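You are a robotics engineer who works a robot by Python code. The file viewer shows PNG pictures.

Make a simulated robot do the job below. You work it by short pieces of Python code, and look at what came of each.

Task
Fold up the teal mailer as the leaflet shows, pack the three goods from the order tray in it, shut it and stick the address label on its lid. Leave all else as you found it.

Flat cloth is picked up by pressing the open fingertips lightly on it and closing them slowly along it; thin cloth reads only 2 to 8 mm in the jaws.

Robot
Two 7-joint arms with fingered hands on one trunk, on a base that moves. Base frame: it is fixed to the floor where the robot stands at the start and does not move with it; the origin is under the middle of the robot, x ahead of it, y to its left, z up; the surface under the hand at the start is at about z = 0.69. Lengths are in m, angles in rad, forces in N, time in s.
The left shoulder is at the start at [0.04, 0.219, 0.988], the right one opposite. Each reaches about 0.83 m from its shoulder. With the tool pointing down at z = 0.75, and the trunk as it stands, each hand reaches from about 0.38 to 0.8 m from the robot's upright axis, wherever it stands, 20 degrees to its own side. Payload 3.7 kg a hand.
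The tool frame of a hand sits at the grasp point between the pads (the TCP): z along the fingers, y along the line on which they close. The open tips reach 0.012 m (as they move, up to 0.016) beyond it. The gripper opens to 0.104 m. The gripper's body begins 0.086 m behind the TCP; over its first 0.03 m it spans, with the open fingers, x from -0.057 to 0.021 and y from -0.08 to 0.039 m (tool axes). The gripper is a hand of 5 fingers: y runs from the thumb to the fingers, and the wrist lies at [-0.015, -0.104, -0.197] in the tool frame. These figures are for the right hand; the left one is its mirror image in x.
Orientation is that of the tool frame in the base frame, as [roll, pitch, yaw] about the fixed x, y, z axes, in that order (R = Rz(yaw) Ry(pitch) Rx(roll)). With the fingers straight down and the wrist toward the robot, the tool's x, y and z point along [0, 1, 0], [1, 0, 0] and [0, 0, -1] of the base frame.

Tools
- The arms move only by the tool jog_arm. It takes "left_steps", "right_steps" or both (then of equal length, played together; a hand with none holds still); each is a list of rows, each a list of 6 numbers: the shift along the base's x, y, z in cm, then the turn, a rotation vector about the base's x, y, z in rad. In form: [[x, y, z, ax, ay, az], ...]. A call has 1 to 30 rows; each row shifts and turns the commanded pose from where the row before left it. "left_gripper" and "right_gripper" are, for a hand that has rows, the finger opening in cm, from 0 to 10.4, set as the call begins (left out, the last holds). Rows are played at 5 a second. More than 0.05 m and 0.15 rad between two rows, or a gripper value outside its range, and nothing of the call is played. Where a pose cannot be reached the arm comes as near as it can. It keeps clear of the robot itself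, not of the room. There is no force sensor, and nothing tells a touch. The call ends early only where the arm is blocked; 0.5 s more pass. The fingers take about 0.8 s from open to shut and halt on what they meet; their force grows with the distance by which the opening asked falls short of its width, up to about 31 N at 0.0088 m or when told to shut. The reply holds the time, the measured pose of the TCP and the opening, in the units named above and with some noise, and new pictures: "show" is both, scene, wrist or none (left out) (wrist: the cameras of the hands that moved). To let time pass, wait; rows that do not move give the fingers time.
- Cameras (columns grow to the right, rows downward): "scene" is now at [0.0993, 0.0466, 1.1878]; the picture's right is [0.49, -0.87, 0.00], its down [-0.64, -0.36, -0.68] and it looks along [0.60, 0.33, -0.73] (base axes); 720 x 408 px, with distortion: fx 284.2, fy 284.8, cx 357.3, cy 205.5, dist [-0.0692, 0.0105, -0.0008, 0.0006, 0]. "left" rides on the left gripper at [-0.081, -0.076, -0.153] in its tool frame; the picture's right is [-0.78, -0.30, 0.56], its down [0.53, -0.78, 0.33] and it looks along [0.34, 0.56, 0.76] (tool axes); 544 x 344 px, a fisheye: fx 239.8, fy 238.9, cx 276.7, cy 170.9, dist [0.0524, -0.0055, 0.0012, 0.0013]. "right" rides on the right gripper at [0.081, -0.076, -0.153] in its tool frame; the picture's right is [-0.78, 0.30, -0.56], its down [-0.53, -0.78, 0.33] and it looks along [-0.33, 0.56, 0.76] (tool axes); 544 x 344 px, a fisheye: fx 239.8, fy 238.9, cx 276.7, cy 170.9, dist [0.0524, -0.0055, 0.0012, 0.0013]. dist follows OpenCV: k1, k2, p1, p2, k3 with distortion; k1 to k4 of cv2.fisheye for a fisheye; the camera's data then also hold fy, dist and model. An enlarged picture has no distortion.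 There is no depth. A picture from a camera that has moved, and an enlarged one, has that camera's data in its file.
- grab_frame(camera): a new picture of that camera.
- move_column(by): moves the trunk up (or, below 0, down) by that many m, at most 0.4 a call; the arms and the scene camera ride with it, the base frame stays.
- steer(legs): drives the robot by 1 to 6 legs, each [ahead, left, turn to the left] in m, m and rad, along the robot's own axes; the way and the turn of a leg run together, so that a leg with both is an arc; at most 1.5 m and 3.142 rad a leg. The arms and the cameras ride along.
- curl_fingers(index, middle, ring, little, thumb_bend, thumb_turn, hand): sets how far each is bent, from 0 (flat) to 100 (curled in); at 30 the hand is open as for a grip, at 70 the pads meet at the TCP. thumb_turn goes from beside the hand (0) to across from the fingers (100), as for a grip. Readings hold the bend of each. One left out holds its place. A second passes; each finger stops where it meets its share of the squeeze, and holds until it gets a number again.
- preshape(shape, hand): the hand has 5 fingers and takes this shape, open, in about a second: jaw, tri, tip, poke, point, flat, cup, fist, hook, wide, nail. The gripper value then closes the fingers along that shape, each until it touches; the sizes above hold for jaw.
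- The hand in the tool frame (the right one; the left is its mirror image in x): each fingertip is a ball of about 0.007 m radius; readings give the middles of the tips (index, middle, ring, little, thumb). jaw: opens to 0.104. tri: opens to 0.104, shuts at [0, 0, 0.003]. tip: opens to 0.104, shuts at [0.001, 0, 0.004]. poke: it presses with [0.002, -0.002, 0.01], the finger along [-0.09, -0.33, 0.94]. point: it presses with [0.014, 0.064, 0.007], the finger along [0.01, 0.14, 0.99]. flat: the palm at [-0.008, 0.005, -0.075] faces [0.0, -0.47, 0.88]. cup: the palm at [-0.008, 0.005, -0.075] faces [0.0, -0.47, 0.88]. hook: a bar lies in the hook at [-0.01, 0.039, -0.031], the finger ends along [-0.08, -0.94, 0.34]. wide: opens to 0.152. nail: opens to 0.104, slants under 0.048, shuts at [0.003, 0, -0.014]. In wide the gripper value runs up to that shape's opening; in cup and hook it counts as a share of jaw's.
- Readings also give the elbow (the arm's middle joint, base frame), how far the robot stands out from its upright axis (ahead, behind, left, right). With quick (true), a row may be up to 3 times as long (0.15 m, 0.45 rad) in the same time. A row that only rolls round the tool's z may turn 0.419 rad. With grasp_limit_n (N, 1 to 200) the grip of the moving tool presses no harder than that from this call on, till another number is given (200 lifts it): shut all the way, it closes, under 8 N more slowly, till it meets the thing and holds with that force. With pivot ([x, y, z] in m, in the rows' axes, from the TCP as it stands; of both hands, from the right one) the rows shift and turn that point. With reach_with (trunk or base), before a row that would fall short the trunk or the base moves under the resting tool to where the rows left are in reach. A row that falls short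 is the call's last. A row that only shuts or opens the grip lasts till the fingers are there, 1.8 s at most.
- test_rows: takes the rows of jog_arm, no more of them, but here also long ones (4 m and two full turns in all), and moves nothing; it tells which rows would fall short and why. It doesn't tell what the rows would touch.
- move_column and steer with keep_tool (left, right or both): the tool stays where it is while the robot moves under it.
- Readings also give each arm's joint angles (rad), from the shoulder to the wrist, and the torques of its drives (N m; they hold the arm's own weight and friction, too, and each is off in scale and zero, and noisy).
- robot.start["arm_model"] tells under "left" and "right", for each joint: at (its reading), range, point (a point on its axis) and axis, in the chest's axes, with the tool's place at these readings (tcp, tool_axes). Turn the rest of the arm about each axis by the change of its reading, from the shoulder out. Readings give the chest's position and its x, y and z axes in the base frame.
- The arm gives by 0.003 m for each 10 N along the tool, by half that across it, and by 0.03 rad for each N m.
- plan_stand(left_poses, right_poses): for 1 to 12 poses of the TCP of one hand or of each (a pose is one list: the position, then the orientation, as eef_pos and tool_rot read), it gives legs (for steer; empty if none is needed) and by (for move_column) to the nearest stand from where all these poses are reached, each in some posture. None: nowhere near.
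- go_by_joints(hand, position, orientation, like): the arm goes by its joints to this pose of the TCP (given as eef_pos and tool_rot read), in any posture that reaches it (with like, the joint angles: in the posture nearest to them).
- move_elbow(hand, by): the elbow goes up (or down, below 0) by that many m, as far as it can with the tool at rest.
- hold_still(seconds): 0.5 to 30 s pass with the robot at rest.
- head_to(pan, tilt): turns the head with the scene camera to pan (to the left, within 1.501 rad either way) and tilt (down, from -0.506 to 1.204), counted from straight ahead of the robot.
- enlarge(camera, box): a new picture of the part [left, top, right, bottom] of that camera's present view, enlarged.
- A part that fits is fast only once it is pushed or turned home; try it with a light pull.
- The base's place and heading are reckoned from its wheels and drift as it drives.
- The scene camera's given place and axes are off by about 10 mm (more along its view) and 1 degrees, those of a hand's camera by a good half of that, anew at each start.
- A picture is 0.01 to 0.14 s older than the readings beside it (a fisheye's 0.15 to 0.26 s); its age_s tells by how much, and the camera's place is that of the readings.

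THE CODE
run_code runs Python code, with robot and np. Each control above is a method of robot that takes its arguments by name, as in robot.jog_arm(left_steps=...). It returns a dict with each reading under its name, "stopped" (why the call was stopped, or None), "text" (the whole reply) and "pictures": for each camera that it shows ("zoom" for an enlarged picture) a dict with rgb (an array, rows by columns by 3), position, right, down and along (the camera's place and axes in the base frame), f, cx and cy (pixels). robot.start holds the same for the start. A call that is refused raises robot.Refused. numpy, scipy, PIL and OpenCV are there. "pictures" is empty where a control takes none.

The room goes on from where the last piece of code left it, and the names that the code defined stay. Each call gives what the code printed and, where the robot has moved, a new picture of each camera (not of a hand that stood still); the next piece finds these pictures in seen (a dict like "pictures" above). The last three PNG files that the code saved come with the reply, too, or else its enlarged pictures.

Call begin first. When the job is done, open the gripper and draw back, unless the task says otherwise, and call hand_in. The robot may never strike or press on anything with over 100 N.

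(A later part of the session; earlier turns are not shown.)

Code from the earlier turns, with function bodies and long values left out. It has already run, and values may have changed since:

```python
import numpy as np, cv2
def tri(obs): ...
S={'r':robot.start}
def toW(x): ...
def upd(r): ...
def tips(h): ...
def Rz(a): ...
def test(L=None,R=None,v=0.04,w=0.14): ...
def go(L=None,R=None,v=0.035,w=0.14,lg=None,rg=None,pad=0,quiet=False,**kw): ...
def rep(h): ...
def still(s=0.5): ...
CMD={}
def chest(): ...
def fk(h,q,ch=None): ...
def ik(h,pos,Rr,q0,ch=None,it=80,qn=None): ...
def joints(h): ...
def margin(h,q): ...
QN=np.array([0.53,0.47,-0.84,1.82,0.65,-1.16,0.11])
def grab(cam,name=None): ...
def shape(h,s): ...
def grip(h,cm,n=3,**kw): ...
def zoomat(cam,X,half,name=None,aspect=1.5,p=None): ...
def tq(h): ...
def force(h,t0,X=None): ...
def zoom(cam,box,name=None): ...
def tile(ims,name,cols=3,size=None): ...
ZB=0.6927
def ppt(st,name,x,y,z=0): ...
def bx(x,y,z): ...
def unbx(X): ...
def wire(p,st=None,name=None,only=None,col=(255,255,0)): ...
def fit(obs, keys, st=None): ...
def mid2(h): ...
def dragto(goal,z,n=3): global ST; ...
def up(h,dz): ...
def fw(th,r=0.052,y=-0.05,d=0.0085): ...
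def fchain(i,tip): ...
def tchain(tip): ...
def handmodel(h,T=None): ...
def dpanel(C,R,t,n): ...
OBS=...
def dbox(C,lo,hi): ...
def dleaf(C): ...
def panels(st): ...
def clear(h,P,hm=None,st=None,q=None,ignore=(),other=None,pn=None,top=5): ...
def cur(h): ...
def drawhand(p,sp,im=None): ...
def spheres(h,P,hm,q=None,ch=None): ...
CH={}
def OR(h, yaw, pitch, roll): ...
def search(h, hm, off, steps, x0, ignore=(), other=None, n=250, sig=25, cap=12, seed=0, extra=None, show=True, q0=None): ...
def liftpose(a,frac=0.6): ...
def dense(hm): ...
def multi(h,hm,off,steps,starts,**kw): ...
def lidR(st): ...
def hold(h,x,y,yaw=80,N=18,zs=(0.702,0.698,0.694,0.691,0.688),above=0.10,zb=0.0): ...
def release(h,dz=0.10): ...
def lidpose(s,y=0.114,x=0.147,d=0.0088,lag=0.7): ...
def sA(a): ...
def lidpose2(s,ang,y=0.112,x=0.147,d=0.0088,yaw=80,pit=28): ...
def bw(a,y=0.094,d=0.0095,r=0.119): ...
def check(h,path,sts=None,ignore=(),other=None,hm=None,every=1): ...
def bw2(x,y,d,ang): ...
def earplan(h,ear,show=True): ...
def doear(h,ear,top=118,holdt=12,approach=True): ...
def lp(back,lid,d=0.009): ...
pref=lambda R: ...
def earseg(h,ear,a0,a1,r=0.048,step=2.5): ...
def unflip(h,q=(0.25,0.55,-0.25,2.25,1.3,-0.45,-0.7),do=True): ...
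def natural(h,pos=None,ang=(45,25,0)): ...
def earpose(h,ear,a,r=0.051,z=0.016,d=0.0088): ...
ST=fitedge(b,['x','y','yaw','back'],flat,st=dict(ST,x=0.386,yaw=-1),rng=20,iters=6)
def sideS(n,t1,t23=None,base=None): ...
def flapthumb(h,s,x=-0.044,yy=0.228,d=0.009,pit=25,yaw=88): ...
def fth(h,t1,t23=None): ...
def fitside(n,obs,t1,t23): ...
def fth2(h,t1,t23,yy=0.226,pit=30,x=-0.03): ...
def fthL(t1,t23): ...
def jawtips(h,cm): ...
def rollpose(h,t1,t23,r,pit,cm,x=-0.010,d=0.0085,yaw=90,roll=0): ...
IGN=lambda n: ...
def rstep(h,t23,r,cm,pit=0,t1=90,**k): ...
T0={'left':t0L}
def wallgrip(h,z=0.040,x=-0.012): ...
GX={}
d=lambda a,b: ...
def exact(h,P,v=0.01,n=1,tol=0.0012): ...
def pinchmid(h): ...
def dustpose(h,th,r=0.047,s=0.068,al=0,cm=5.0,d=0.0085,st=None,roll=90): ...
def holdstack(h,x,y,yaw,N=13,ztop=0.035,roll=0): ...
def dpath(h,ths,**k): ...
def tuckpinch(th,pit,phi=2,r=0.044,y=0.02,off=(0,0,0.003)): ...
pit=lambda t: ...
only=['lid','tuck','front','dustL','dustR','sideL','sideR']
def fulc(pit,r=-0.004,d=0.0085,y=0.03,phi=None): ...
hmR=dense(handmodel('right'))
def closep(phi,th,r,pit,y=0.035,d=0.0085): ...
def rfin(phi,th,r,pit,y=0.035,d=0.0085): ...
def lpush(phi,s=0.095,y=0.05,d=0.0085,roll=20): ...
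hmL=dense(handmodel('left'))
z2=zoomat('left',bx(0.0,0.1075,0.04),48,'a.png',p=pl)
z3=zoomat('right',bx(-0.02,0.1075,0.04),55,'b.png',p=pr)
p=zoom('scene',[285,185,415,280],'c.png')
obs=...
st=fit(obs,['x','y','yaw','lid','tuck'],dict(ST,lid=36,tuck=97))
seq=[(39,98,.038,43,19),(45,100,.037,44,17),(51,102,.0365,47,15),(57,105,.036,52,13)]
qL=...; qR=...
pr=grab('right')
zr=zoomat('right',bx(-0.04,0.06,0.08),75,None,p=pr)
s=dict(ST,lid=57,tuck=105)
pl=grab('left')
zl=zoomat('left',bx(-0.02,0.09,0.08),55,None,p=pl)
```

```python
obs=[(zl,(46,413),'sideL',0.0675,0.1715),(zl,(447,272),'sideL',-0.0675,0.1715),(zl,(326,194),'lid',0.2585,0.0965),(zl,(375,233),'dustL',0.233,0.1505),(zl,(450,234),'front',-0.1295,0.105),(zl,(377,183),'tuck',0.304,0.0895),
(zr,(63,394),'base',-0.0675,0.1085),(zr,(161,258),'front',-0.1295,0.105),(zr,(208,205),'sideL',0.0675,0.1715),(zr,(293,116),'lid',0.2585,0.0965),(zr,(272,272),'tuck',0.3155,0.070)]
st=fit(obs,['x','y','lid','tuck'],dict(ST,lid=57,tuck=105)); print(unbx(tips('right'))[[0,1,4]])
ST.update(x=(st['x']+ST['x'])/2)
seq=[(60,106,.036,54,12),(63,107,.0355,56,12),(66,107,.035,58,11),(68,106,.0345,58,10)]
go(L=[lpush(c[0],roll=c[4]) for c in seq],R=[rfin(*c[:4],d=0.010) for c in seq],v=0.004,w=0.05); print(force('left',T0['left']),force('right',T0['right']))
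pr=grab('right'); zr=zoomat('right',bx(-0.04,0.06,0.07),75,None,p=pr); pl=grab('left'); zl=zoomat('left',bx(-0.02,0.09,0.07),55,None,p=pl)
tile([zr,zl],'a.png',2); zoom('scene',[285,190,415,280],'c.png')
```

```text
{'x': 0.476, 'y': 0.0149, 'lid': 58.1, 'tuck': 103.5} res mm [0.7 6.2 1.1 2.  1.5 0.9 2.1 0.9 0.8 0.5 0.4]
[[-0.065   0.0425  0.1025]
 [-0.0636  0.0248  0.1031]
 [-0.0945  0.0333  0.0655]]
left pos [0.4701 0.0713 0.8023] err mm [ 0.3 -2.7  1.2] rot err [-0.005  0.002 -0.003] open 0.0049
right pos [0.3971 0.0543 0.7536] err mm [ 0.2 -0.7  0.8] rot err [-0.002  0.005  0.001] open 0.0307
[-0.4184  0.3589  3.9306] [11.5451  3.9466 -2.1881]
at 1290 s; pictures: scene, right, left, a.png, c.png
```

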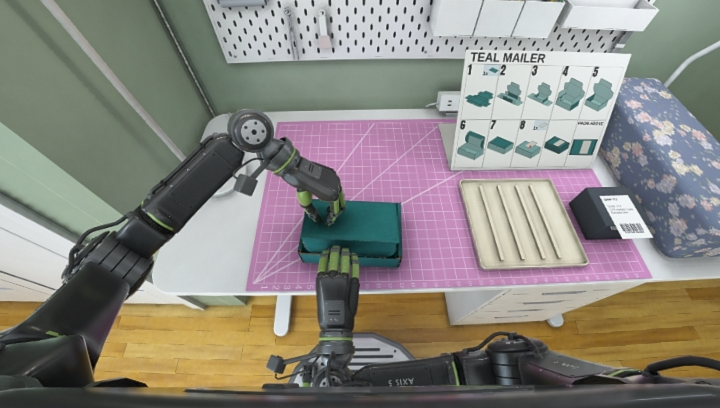

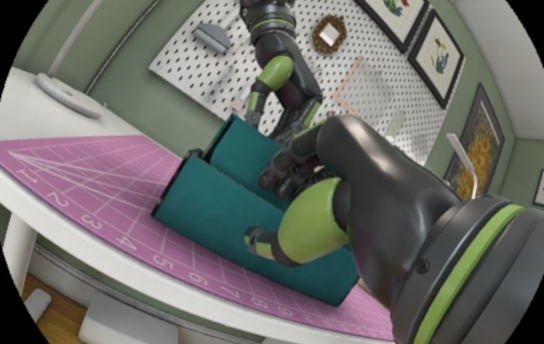

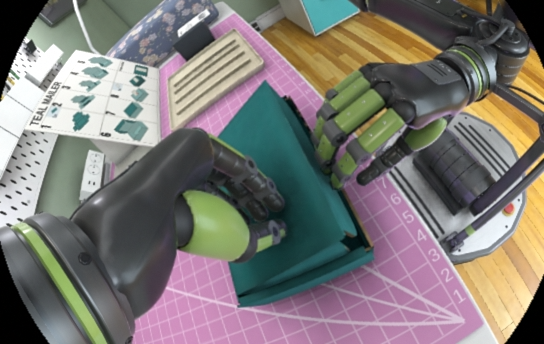

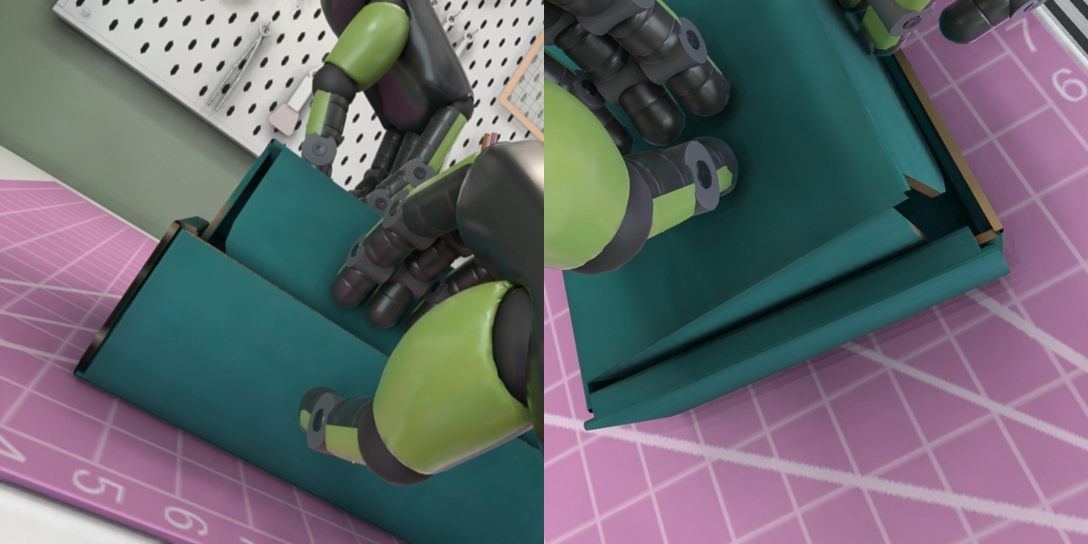

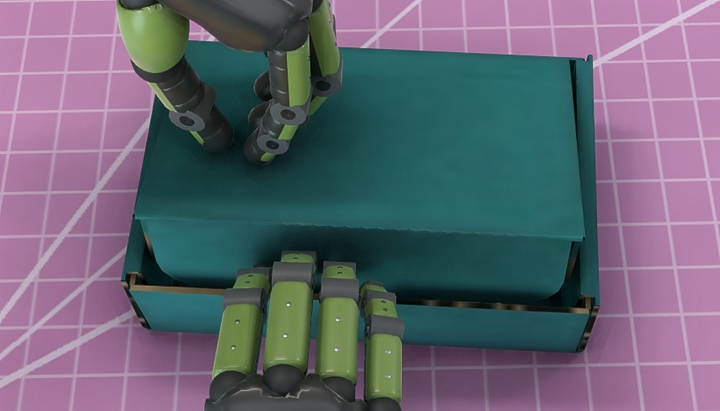

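```python
ex=Rz(ST['yaw']).apply([1,0,0]); P=CMD['right']
go(L=lpush(72,roll=9),R=(P[0]-ex*0.003,P[1]),v=0.003,w=0.05,quiet=True)
go(R=[(P[0]-ex*0.02+[0,0,0.005],P[1]),(P[0]-ex*0.025+[0,0,0.03],P[1])],v=0.006,quiet=True); print(force('left',T0['left']))
z0=zoom('scene',[285,190,415,280])
for phi,roll in [(77,7),(82,5),(86,4),(89,3)]:
    go(L=lpush(phi,roll=roll),v=0.004,w=0.05,quiet=True); print(phi,np.round(force('left',T0['left']),1),np.round(unbx(tips('left'))[[0,1,4]]*1000,1).tolist())
z1=zoom('scene',[285,190,415,280]); tile([z0,z1],'c.png',1)
pr=grab('right'); zr=zoomat('right',bx(-0.04,0.04,0.06),85,None,p=pr); pl=grab('left'); zl=zoomat('left',bx(-0.02,0.09,0.06),60,None,p=pl); tile([zr,zl],'a.png',2)
```

```text
[-0.9561  0.1785  2.6352]
77 [-0.4  0.4  4.2] [[-22.4, 49.2, 92.1], [-5.6, 48.0, 89.4], [-16.1, 67.8, 91.7]]
82 [-0.1  1.5  4.4] [[-23.9, 46.9, 85.0], [-7.5, 47.0, 82.0], [-18.2, 68.5, 84.4]]
86 [-0.8 -0.6  4.1] [[-25.6, 48.2, 78.8], [-9.1, 50.0, 76.8], [-21.4, 69.3, 78.7]]
89 [-0.8  0.2  4.3] [[-28.1, 49.2, 74.8], [-11.3, 50.5, 74.3], [-22.7, 70.0, 74.4]]
at 1296 s; pictures: scene, right, left, c.png, a.png
```

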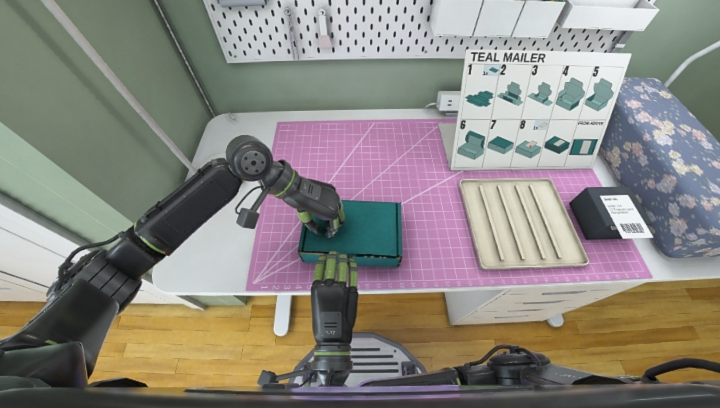

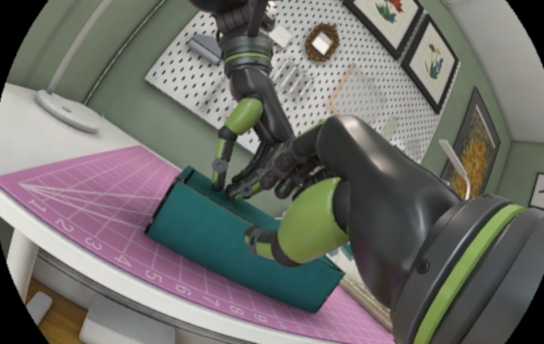

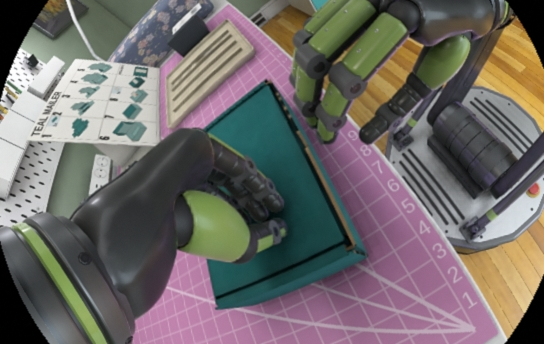

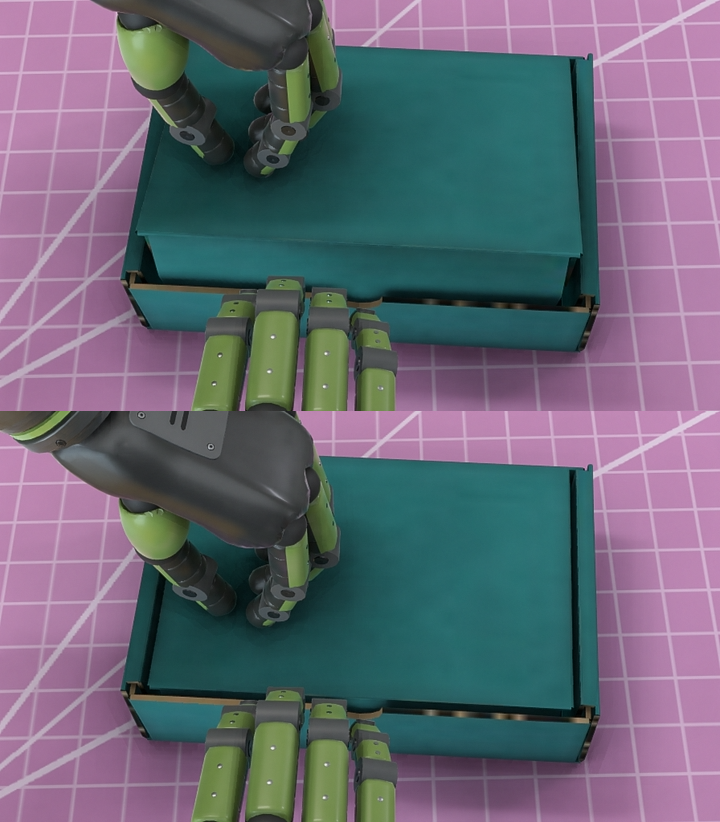

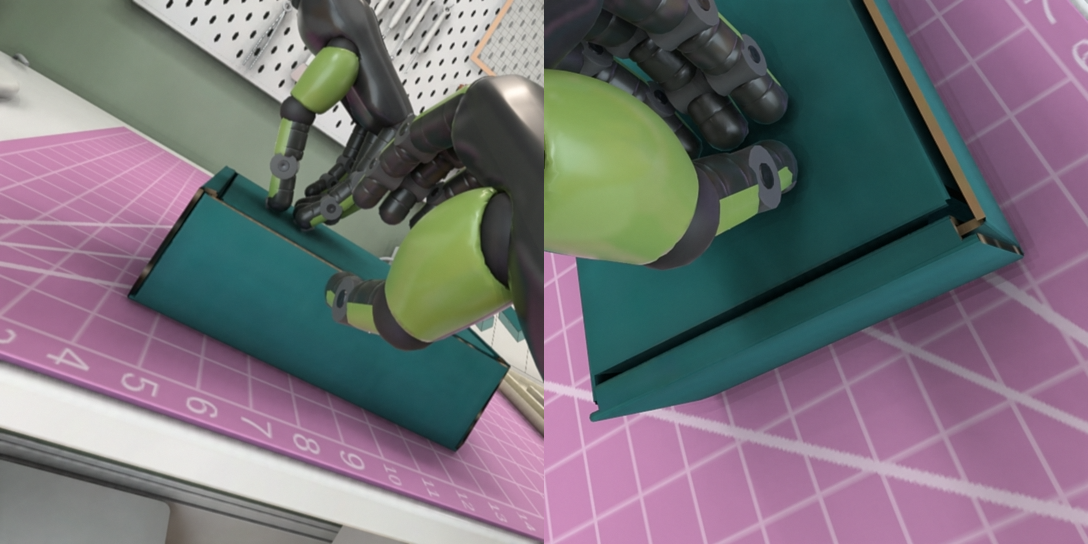

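```python
for k in range(5):
    go(L=up('left',-0.002),v=0.002,quiet=True); F=force('left',T0['left']); print(k,np.round(F,1),np.round(unbx(tips('left'))[[0,1,4]]*1000,1).tolist())
    if F[2]>9: break
z1=zoom('scene',[285,190,415,280],'c.png')
pr=grab('right'); zr=zoomat('right',bx(-0.06,0.085,0.06),30,None,p=pr); pl=grab('left'); zl=zoomat('left',bx(-0.04,0.09,0.06),35,None,p=pl); tile([zr,zl],'a.png',2)
still(30); print(force('left',T0['left']))
```

```text
0 [-1.9  0.8  6. ] [[-26.9, 48.1, 71.5], [-10.1, 49.4, 71.0], [-21.4, 69.4, 71.1]]
1 [-2.4  0.2  8.8] [[-26.8, 47.3, 72.3], [-10.1, 50.0, 71.5], [-21.2, 68.6, 71.8]]
2 [-3.2  0.6 11.9] [[-27.1, 46.8, 72.3], [-10.4, 49.5, 71.5], [-21.5, 68.1, 71.8]]
[-2.1616  2.1469 13.9223]
at 1328 s; pictures: scene, c.png, a.png
```

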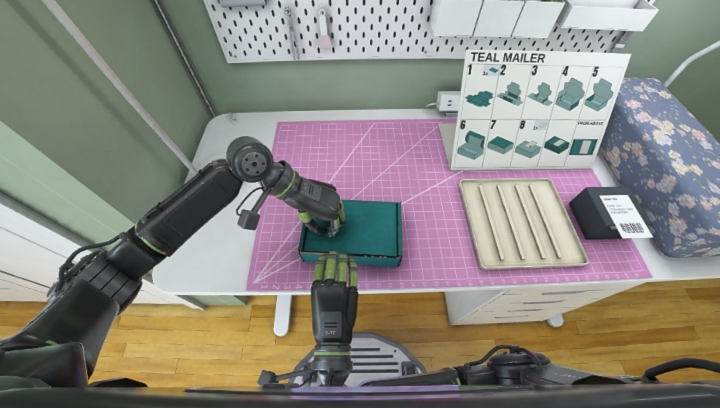

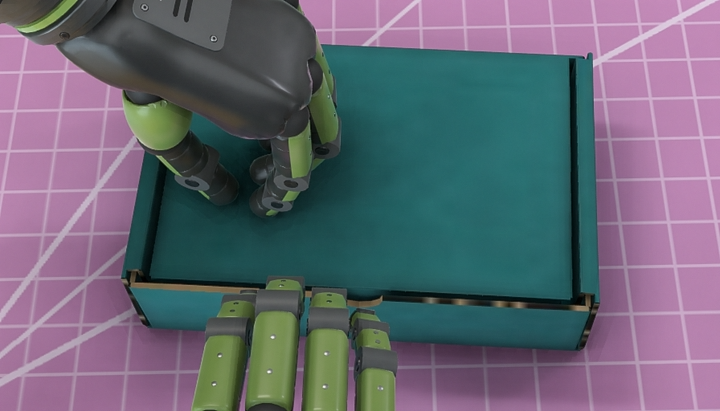

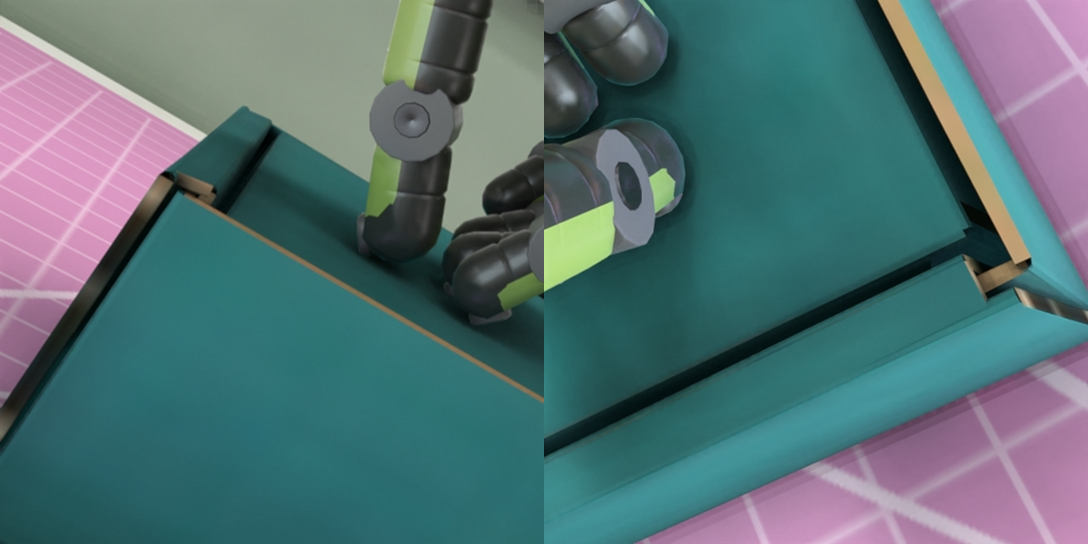

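```python
ST.update(lid=91.5,tuck=88)
W=[(np.array([0.375,0.02,0.80]),OR('right',5,45,0)),(np.array([0.42,-0.10,0.81]),OR('right',25,20,0)),(np.array([0.44,-0.30,0.82]),OR('right',30,15,0)),(np.array([0.40,-0.52,0.84]),OR('right',-5,25,0)),(np.array([0.40,-0.68,0.84]),OR('right',-10,30,0))]
check('right',W,other=cur('left')); t=test(R=W); print(t[:300])
if t.startswith('every'):
    go(R=W,v=0.03); print(joints('right'))
    pr=grab('right'); v1=zoomat('right',[0.51,-0.615,0.75],65,'a.png',p=pr)
    ps=zoom('scene',[560,175,670,255],'b.png')
```

```text
0 [(41.2, 'index', 'otherhand'), (45.7, 'thumbtip', 'front'), (53.1, 'thumbtip', 'lid')] 0.0 mg 0.4 j4 2.12
1 [(38.2, 'thumbtip', 'sideR'), (38.4, 'thumbtip', 'stripR'), (40.3, 'thumbtip', 'front')] 0.006 mg 0.03 j4 2.48
2 [(78.3, 'thumbtip', 'goods'), (95.3, 'thumbtip', 'tray'), (111.3, 'thumbtip', 'table')] 0.0 mg 0.25 j4 2.26
3 [(77.2, 'middletip', 'label'), (99.0, 'thumbtip', 'goods'), (112.0, 'thumbtip', 'tray')] 0.0 mg 0.43 j4 2.05
4 [(-36.7, 'littletip', 'cover'), (76.9, 'thumbtip', 'label'), (125.8, 'thumbtip', 'table')] 0.0 mg 0.4 j4 1.46
every row is in reach
right fingertips at the last pose, as now bent (base frame): [[0.453, -0.016, 0.848], [0.453, -0.033, 0.848], [0.451, -0.05, 0.852], [0.448, -0.065, 0.863], [0.412, -0.022, 0.825]]
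right pos [ 0.3978 -0.6835  0.8406] err mm [-2.2 -3.5  0.6] rot err [-0.003  0.004  0.002] open 0.0313
[ 1.869  2.066 -2.211  1.454 -0.222  0.342  1.539]
at 1335 s; pictures: scene, right, a.png, b.png
```

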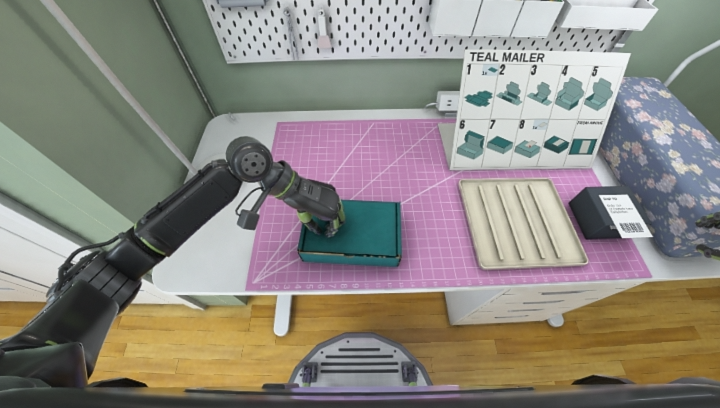

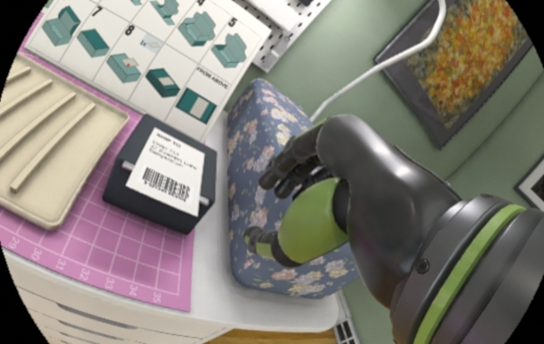

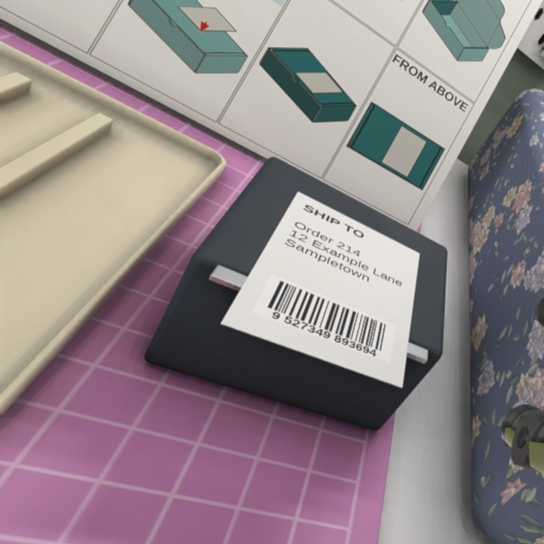

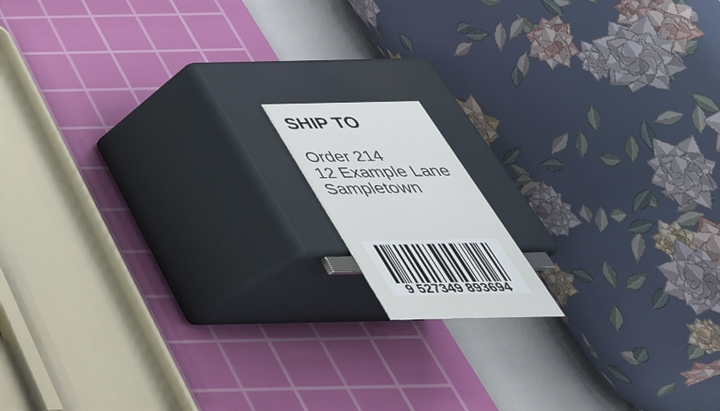

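```python
P2=(np.array([0.36,-0.60,0.775]),OR('right',-10,50,0))
print(test(R=[(np.array([0.37,-0.62,0.84]),OR('right',-10,35,0)),P2])[:100])
go(R=[(np.array([0.37,-0.62,0.84]),OR('right',-10,35,0)),P2],v=0.02); print(joints('right'))
pr=grab('right'); v2=zoomat('right',[0.50,-0.615,0.75],60,'a.png',p=pr); print(v2['position'])
for k,o in {'BL':[(ps,(261,104)),(v1,(297,192))],'BR':[(ps,(420,101)),(v1,(418,254))],'FL':[(ps,(389,320)),(v1,(221,324))],'FR':[(ps,(565,317)),(v1,(403,388))],'barL':[(ps,(325,258)),(v1,(215,266))],'dispFTL':[(ps,(300,252)),(v1,(192,258))],'dispFBL':[(ps,(190,323)),(v1,(146,359))],'dispBTL':[(ps,(192,63)),(v1,(270,157))],'dispFBR':[(ps,(437,320)),(v1,(376,430))]}.items():
    X,e=tri(o); GX['l'+k]=X; print(k,X,np.round(np.array(e)*1000,1))
```

```text
every row is in reach
right fingertips at the last pose, as now bent (base frame): [[0.395, 0.055, 0
right pos [ 0.3592 -0.601   0.7732] err mm [-0.8 -1.  -1.8] rot err [ 0.     0.    -0.002] open 0.0313
[ 2.316  2.56  -2.463  1.52  -0.07   0.55   0.906]
[ 0.2062 -0.5006  0.8133]
BL [ 0.5467 -0.581   0.7667] [0.5 0.5]
BR [ 0.5472 -0.6569  0.767 ] [0.2 0.2]
FL [ 0.4332 -0.5829  0.7654] [0.5 0.5]
FR [ 0.4341 -0.6599  0.7657] [0.7 0.7]
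barL [ 0.4634 -0.5699  0.7658] [0.2 0.2]
dispFTL [ 0.4666 -0.5614  0.7635] [0.9 0.9]
dispFBL [ 0.4665 -0.5619  0.693 ] [0.6 0.6]
dispBTL [ 0.5718 -0.5599  0.7651] [0.2 0.2]
dispFBR [ 0.4634 -0.6766  0.6989] [0.4 0.4]
at 1337 s; pictures: scene, right, a.png
```

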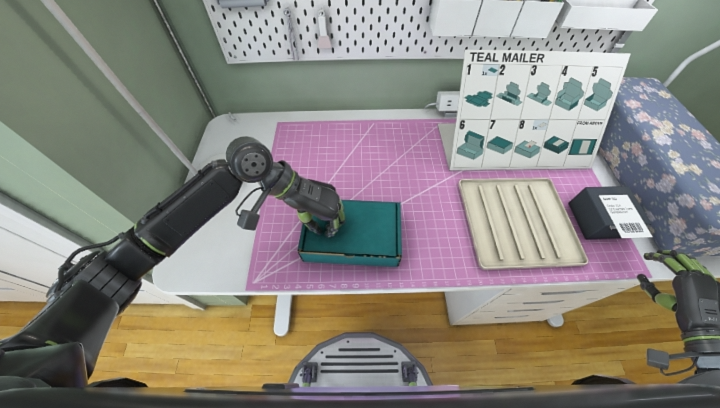

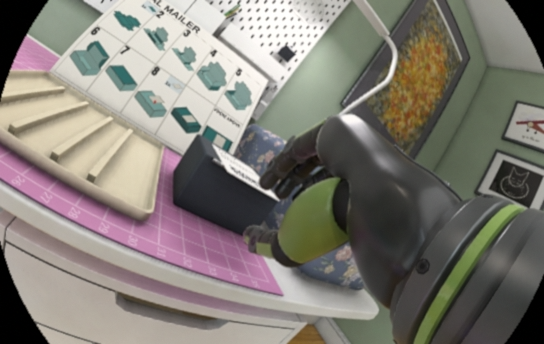

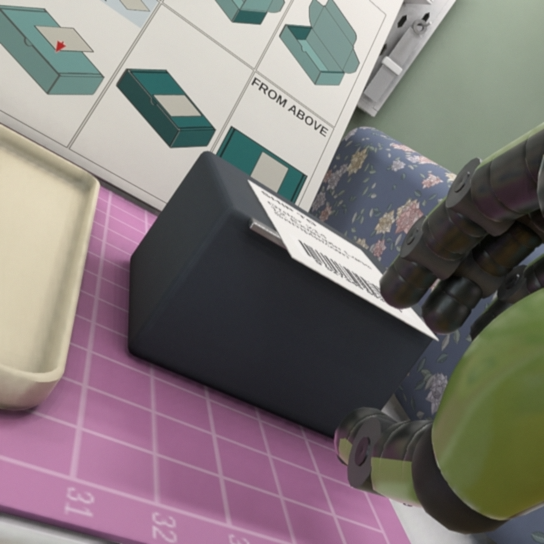

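```python
za=zoom('scene',[566,132,604,162],'a.png'); zb=zoom('scene',[512,115,580,170],'b.png')
```

```text
at 1337 s; pictures: a.png, b.png
```

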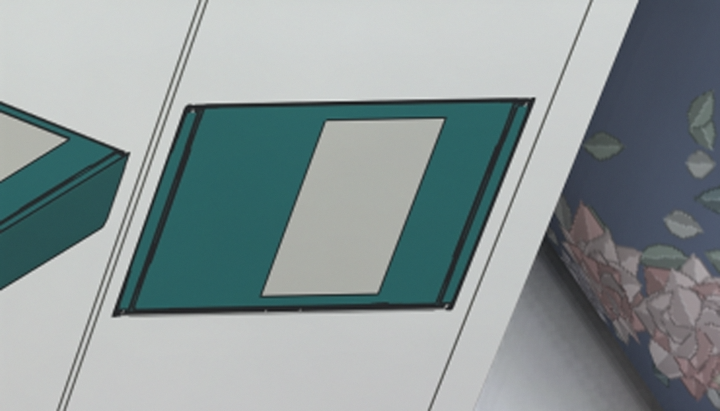

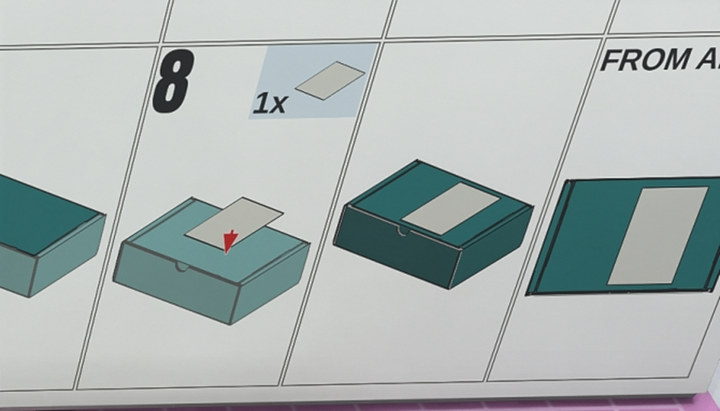

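```python
Hh=cv2.getPerspectiveTransform(np.float32([(187,106),(535,98),(451,309),(113,317)]),np.float32([(0.0675,0.1085),(0.0675,-0.1085),(-0.0675,-0.1085),(-0.0675,0.1085)]))
Lc=cv2.perspectiveTransform(np.float32([[(325,121),(445,118),(379,293),(261,296)]]),Hh)[0]; print(Lc,Lc.mean(0))
for k,o in {'BL':[(ps,(261,104)),(v1,(297,192)),(v2,(249,180))],'FL':[(ps,(389,320)),(v1,(221,324)),(v2,(290,256))],'FR':[(ps,(565,317)),(v1,(403,388)),(v2,(438,340))],'barLfront':[(ps,(331,272)),(v1,(209,278)),(v2,(251,226))]}.items():
    X,e=tri(o); GX['l'+k]=X; print(k,X,np.round(np.array(e)*1000,1))
OBS['label']=([0.465,-0.68,0.69],[0.575,-0.56,0.765]); OBS['table']=([0.352,-0.95,0.66],[0.98,0.5,0.692]); OBS['drawers']=([0.36,-0.75,0.0],[0.9,-0.25,0.66]); OBS.pop('goods',None)
OBS['cover']=([0.42,-1.0,0.69],[0.9,-0.70,0.93])
hmR=dense(handmodel('right',jawtips('right',2.0)))
for nm,X,pts in [('label',np.array([0.441,-0.62,0.766]),(90,80)),('box',bx(-0.05,-0.017,0.078),(82,72))]:
  for yaw in (-30,-15,0,15,30):
    for pt in pts[:1]:
        P=(X,OR('right',yaw,pt,0)); q,e=ik('right',*P,QN,qn=QN)
        print(nm,yaw,pt,clear('right',P,hmR,q=q,top=3),round(e,3),round(margin('right',q).min(),2),np.round(q,2))
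```

```text
[[ 0.0561  0.0183]
 [ 0.0562 -0.0567]
 [-0.0558 -0.0578]
 [-0.0559  0.0177]] [ 0.0002 -0.0196]
BL [ 0.5459 -0.5816  0.7679] [1.8 0.5 2.2]
FL [ 0.4324 -0.5828  0.767 ] [1.6 0.3 1.4]
FR [ 0.4328 -0.6589  0.7678] [1.6 0.6 1.1]
barLfront [ 0.4565 -0.571   0.7651] [1.2 0.5 1.5]
label -30 90 [(-15.2, 'cam', 'table'), (4.5, 'cam', 'drawers'), (14.1, 'thumbtip', 'label')] 0.0 0.65 [-0.15  0.58  0.1   0.79  0.73  1.35  0.07]
label -15 90 [(10.5, 'palm', 'table'), (13.8, 'thumbtip', 'label'), (34.2, 'cam', 'drawers')] 0.0 0.44 [-0.01  0.72 -0.23  0.48  0.79  1.57  0.38]
label 0 90 [(12.9, 'palm', 'table'), (13.7, 'thumbtip', 'label'), (30.0, 'littletip', 'cover')] 0.031 0.03 [ 0.24  0.71 -0.31  0.06  0.55  1.8   0.74]
label 15 90 [(4.8, 'palm', 'table'), (13.8, 'thumbtip', 'label'), (20.6, 'little', 'cover')] 0.069 0.03 [ 0.26  0.76 -0.31  0.06  0.38  1.9   0.93]
label 30 90 [(-7.7, 'wrist', 'table'), (6.7, 'little', 'cover'), (14.1, 'thumbtip', 'label')] 0.107 0.03 [ 0.32  0.79 -0.33  0.06  0.24  1.98  1.12]
box -30 82 [(-8.9, 'thumbtip', 'tuck'), (-8.5, 'thumb', 'front'), (-8.2, 'thumbtip', 'lid')] 0.0 0.03 [ 0.16 -0.12 -1.37  1.05 -1.84 -1.98  1.78]
box -15 82 [(-10.5, 'thumb', 'front'), (-9.1, 'thumbtip', 'tuck'), (-8.2, 'thumbtip', 'lid')] 0.0 0.03 [ 0.32  0.07 -1.7   1.26 -1.64 -1.98  1.81]
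box 0 82 [(-9.7, 'thumb', 'front'), (-8.5, 'thumbtip', 'tuck'), (-8.2, 'thumbtip', 'lid')] 0.0 0.32 [-0.37 -0.09 -0.61  1.42  0.35  1.12 -0.7 ]
box 15 82 [(-10.3, 'thumb', 'front'), (-8.9, 'thumbtip', 'tuck'), (-8.2, 'thumbtip', 'lid')] 0.0 0.51 [-0.33  0.11 -0.67  1.51  0.35  0.99 -0.51]
box 30 82 [(-9.2, 'thumbtip', 'tuck'), (-8.9, 'thumb', 'front'), (-8.1, 'thumbtip', 'lid')] 0.0 0.7 [-0.22  0.3  -0.76  1.55  0.35  0.92 -0.3 ]
at 1337 s; pictures: none, as the robot has not moved
```

```python
go(R=[(np.array([0.37,-0.55,0.83]),OR('right',0,35,0)),(np.array([0.42,-0.42,0.86]),OR('right',25,20,0))],v=0.025,quiet=True); print(joints('right'))
still(30); still(30)
go(L=up('left',0.012),v=0.003,quiet=True); go(L=up('left',0.04),v=0.015,quiet=True)
z0=zoom('scene',[285,190,415,280]); go(L=(bx(-0.03,0.17,0.13),OR('left',80,10,0)),v=0.025,quiet=True); still(10)
z1=zoom('scene',[285,190,415,280],'c.png')
pl=grab('left'); zl=zoomat('left',bx(-0.01,0.03,0.06),70,'a.png',p=pl)
```

```text
[ 1.038  1.936 -1.641  2.072 -0.154  0.227  1.457]
at 1414 s; pictures: scene, right, left, c.png, a.png
```

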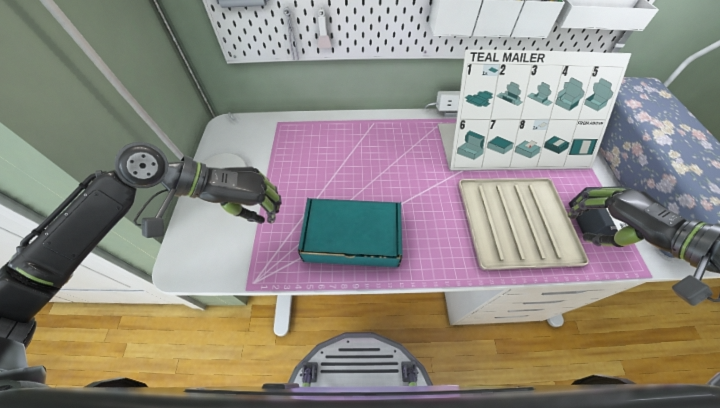

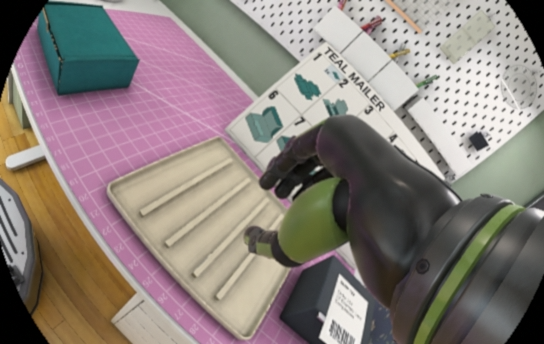

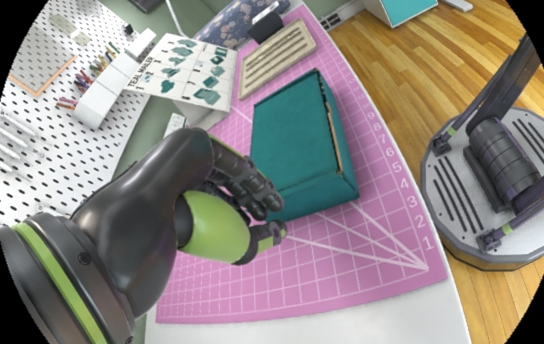

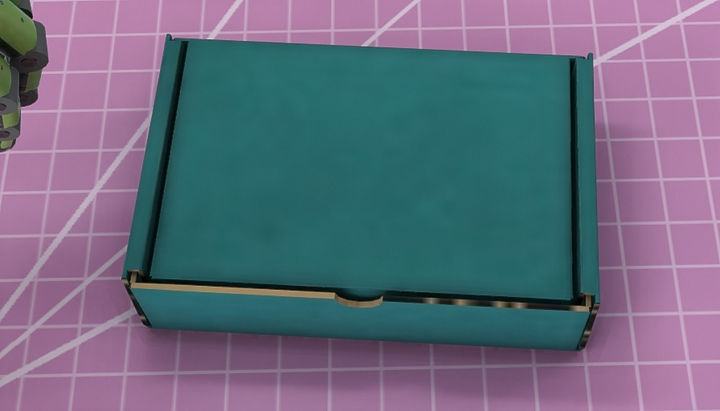

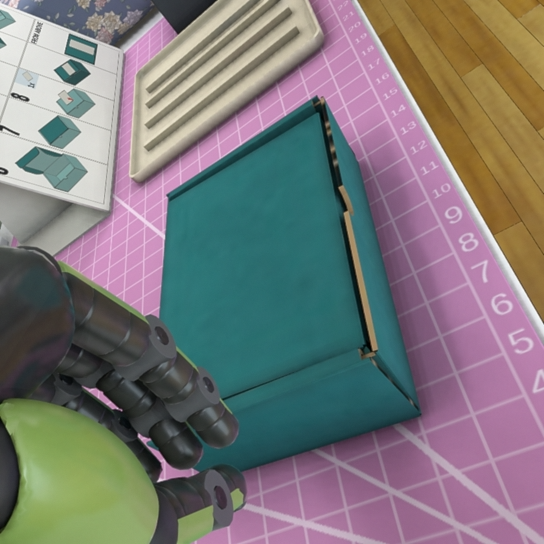

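```python
obs=[(z1,(167,36),'sideL',0.0675,0.1715),(z1,(591,55),'sideR',0.0675,-0.1715),(z1,(132,284),'front',-0.1295,0.105),(z1,(588,309),'front',-0.1295,-0.105),(z1,(149,326),'base',-0.0675,0.106),(z1,(582,349),'base',-0.0675,-0.106),(z1,(151,278),'lid',0.2595,0.0975),(z1,(573,300),'lid',0.2595,-0.0975),
(zl,(419,414),'base',-0.0675,0.1085),(zl,(372,350),'front',-0.1295,0.105),(zl,(322,104),'front',-0.1295,-0.105),(zl,(168,195),'sideR',0.0675,-0.1715)]
ST.update(fit(obs,['x','y','yaw','lid'],ST))
c0=chest()
for dz in (-0.10,-0.16):
    ch=(c0[0]+[0,0,dz],c0[1]); q=np.array([0.0,0.7,-0.2,0.9,0.6,1.3,0.3]); print('dz',dz)
    for X,yaw,pt in [([0.39,-0.62,0.77],3,84),([0.441,-0.62,0.766],3,84),([0.42,-0.60,0.82],3,80),([0.45,-0.35,0.83],0,75),([0.45,-0.15,0.82],0,73),(bx(-0.05,-0.02,0.089),-1,72)]:
        P=(np.array(X),OR('right',yaw,pt,0)); q,e=ik('right',*P,q,ch,qn=q); CH['ch']=ch
        print('  ',np.round(X,3),clear('right',P,hmR,q=q,top=2),round(e,3),round(margin('right',q).min(),2),np.round(q,2),np.round(fk('right',q,ch)[2][3],2))
CH.clear(); print({k:S['r'][k] for k in S['r'] if 'stand' in k or 'out' in k})
```

```text
{'x': 0.4792, 'y': 0.012, 'yaw': -3.7, 'lid': 93.2} res mm [2.1 1.9 1.8 1.8 1.2 3.2 0.3 1.  2.1 0.8 5.1 1.7]
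dz -0.1
   [ 0.39 -0.62  0.77] [(31.4, 'thumb', 'table'), (46.5, 'littletip', 'cover')] 0.0 0.49 [-0.66  0.97  0.2   1.06  0.73  1.41  0.57] [ 0.02 -0.49  0.87]
   [ 0.441 -0.62   0.766] [(15.6, 'thumbtip', 'label'), (23.8, 'thumb', 'table')] 0.0 0.67 [-0.43  0.98  0.08  0.97  0.67  1.34  0.58] [ 0.06 -0.49  0.86]
   [ 0.42 -0.6   0.82] [(50.4, 'littletip', 'cover'), (50.9, 'thumbtip', 'label')] 0.0 0.29 [-0.86  0.96  0.49  1.38  0.69  1.11  0.54] [-0.   -0.49  0.9 ]
   [ 0.45 -0.35  0.83] [(79.9, 'thumb', 'tray'), (90.8, 'wrist', 'table')] 0.0 0.29 [-0.72  0.41  0.34  2.22  0.53  0.38 -0.  ] [-0.06 -0.36  0.8 ]
   [ 0.45 -0.15  0.82] [(53.5, 'thumb', 'sideR'), (53.7, 'thumb', 'stripR')] 0.0 0.19 [-0.65 -0.07 -0.2   2.33  0.2   0.25 -0.4 ] [-0.06 -0.2   0.76]
   [ 0.428 -0.005  0.782] [(-9.5, 'thumbtip', 'front'), (-0.9, 'thumbtip', 'lid')] 0.0 0.07 [-0.72 -0.33 -0.52  2.01  0.03  0.53 -0.64] [-0.07 -0.11  0.79]
dz -0.16
   [ 0.39 -0.62  0.77] [(31.4, 'thumb', 'table'), (46.5, 'littletip', 'cover')] 0.0 0.31 [-0.84  0.91  0.55  1.29  0.62  1.22  0.64] [-0.01 -0.48  0.83]
   [ 0.441 -0.62   0.766] [(15.6, 'thumbtip', 'label'), (23.8, 'thumb', 'table')] 0.0 0.51 [-0.64  0.97  0.41  1.22  0.61  1.15  0.62] [ 0.03 -0.49  0.81]
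   [ 0.42 -0.6   0.82] [(50.4, 'littletip', 'cover'), (50.9, 'thumbtip', 'label')] 0.0 0.2 [-0.95  0.9   0.75  1.54  0.59  0.94  0.66] [-0.03 -0.48  0.85]
   [ 0.45 -0.35  0.83] [(79.9, 'thumb', 'tray'), (90.8, 'wrist', 'table')] 0.0 0.12 [-0.68  0.36  0.48  2.39  0.32  0.15  0.27] [-0.06 -0.34  0.73]
   [ 0.45 -0.15  0.82] [(53.5, 'thumb', 'sideR'), (53.7, 'thumb', 'stripR')] 0.018 0.03 [-0.63 -0.15 -0.21  2.48 -0.1   0.02 -0.16] [-0.05 -0.17  0.7 ]
   [ 0.428 -0.005  0.782] [(-9.5, 'thumbtip', 'front'), (-0.9, 'thumbtip', 'lid')] 0.004 0.03 [-0.78 -0.37 -0.61  2.18 -0.01  0.38 -0.7 ] [-0.08 -0.1   0.75]
{'stands out': [0.448, 0.367, 0.554, 0.579]}
at 1414 s; pictures: none, as the robot has not moved
```

```python
ST['lid']=91.5
go(L=(np.array([0.48,0.21,0.83]),OR('left',65,28,0)),quiet=True)
go(R=(np.array([0.40,-0.50,0.87]),OR('right',10,40,0)),quiet=True)
r=upd(robot.move_column(by=-0.10,keep_tool='both')); print(chest()[0]); rep('left'); rep('right'); print(joints('left'),joints('right'))
P=(np.array([0.37,-0.58,0.87]),OR('right',3,80,0)); q,e=ik('right',*P,np.array([-0.3,0.98,0.0,1.2,0.67,1.3,0.58]),qn=np.array([-0.3,0.98,0.0,1.2,0.67,1.3,0.58])); print(q,e)
print(test(R=[P,(np.array([0.39,-0.62,0.77]),OR('right',3,84,0)),(np.array([0.441,-0.62,0.766]),OR('right',3,84,0))])[:400])
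```

```text
[ 0.0765 -0.0008  1.027 ]
left pos [0.4807 0.2093 0.831 ] err mm [ 0.7 -0.7  1. ] rot err [-0.004 -0.002  0.003] open 0.007
right pos [ 0.4008 -0.5008  0.8683] err mm [ 0.8 -0.8 -1.7] rot err [-0.005  0.005 -0.   ] open 0.0312
[ 0.157  1.162 -0.152  2.053  1.977 -0.878 -0.838] [ 1.477  2.26  -1.799  2.059  0.033  0.36   1.346]
[-1.0811  0.7802  0.8016  1.6331  0.5647  1.0014  0.6457] 2.0777712541023232e-06
every row is in reach
right fingertips at the last pose, as now bent (base frame): [[0.467, 0.051, 0.787], [0.471, 0.034, 0.787], [0.471, 0.017, 0.787], [0.463, 0.0, 0.791], [0.462, 0.044, 0.74]]
at 1418 s; pictures: scene, right, left
```

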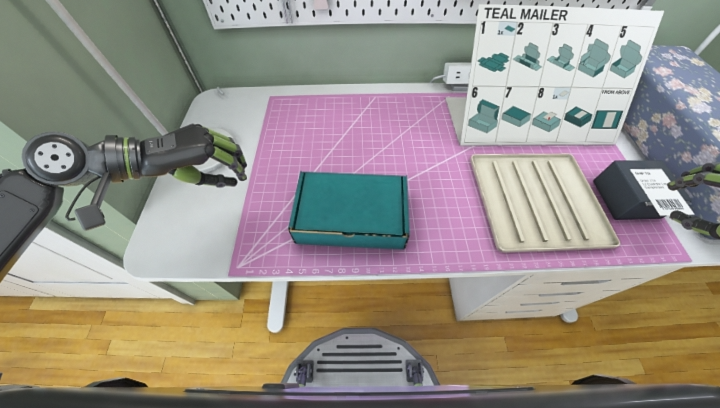

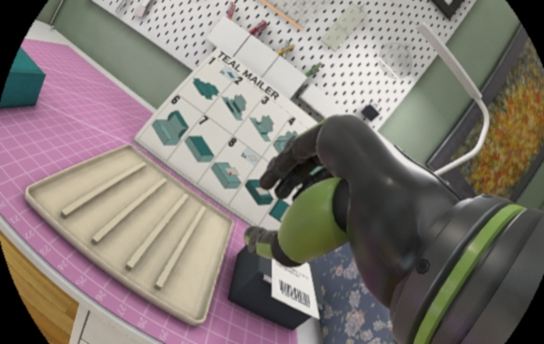

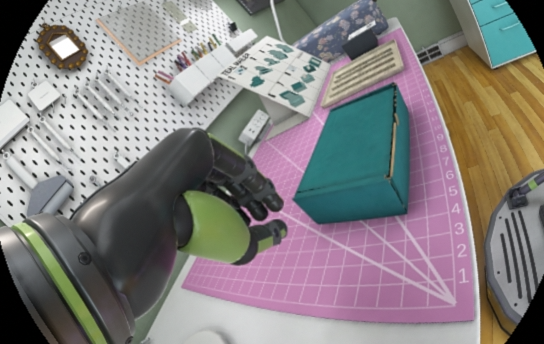

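```python
print(toW(S['r']['right_elbow'])); upd(robot.move_elbow(hand='right',by=-0.2)); print(joints('right'),toW(S['r']['right_elbow']))
shape('right','tri'); grip('right',3.0,n=2)
RL=OR('right',2,84,0)
W=[(np.array([0.37,-0.58,0.86]),OR('right',3,70,0)),(np.array([0.395,-0.62,0.769]),RL)]
check('right',W); t=test(R=W); print(t[:200])
if t.startswith('every'):
    go(R=W,v=0.025); print(joints('right'),toW(S['r']['right_elbow']))
    Rp=Rz(ST['yaw'])*OR('right',2,72,0)
    print(test(R=[(np.array([0.441,-0.62,0.766]),RL),(np.array([0.41,-0.60,0.83]),OR('right',2,78,0)),(np.array([0.47,-0.35,0.84]),Rp),(np.array([0.45,-0.15,0.82]),Rp),(bx(-0.05,-0.02,0.089),Rp)])[:600])
    pr=grab('right'); v3=zoomat('right',[0.45,-0.62,0.766],70,'a.png',p=pr)
```

```text
[-0.0698 -0.4785  1.042 ]
[ 2.421  2.501 -1.972  2.059 -1.318  0.883  2.421] [-0.034  -0.4274  0.8384]
right tri open 0.0978 bend [30.0, 30.0, 94.0, 93.0, 35.0, 98.0] tips [[0.0081, 0.0587, 0.003], [-0.0093, 0.0593, 0.0038], [-0.025, -0.0078, -0.0531], [-0.0356, -0.0084, -0.058], [-0.0002, -0.0592, 0.0022]]
right tri open 0.027 bend [58.0, 59.0, 95.0, 96.0, 60.0, 100.0] tips [[0.0089, 0.0217, 0.0044], [-0.0088, 0.022, 0.0039], [-0.0244, -0.0065, -0.0551], [-0.036, -0.0074, -0.0625], [0.0001, -0.0233, 0.0032]]
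0 [(106.5, 'little', 'cover'), (115.7, 'thumbtip', 'label'), (123.3, 'thumb', 'tray')] 0.015 mg 0.03 j4 1.7
1 [(26.4, 'thumb', 'table'), (58.9, 'thumb', 'drawers'), (60.9, 'middletip', 'label')] 0.0 mg 0.03 j4 1.07
every row is in reach
right fingertips at the last pose, as now bent (base frame): [[0.421, 0.046, 0.789], [0.425, 0.028, 0.789], [0.368, 0.0, 0.766], [0.363, -0.012, 0.766], [0.417, 0.036, 0.744]]
right pos [ 0.3955 -0.6204  0.7676] err mm [ 0.5 -0.4 -1.4] rot err [-0.004  0.005  0.001] open 0.0275
[ 2.714  2.491 -2.464  1.059  0.01   1.25   0.913] [ 0.028  -0.4231  0.7953]
right hand would fall short: row 9, 10, 11, 12, 13, 14, 15, 16, 17, 18, 19, 20, 21 (row 9: joint 2, 3 at its end (1 is at the shoulder); short by 0.037 m and 0.017 rad; another posture of the arm reaches the last pose; with reach_with the robot looks for a place from which the rows are in reach)
right fingertips at the last pose, as now bent (base frame): [[0.351, 0.658, 0.799], [0.354, 0.64, 0.799], [0.292, 0.615, 0.79], [0.286, 0.603, 0.792], [0.338, 0.647, 0.757]]
at 1426 s; pictures: scene, right, a.png
```

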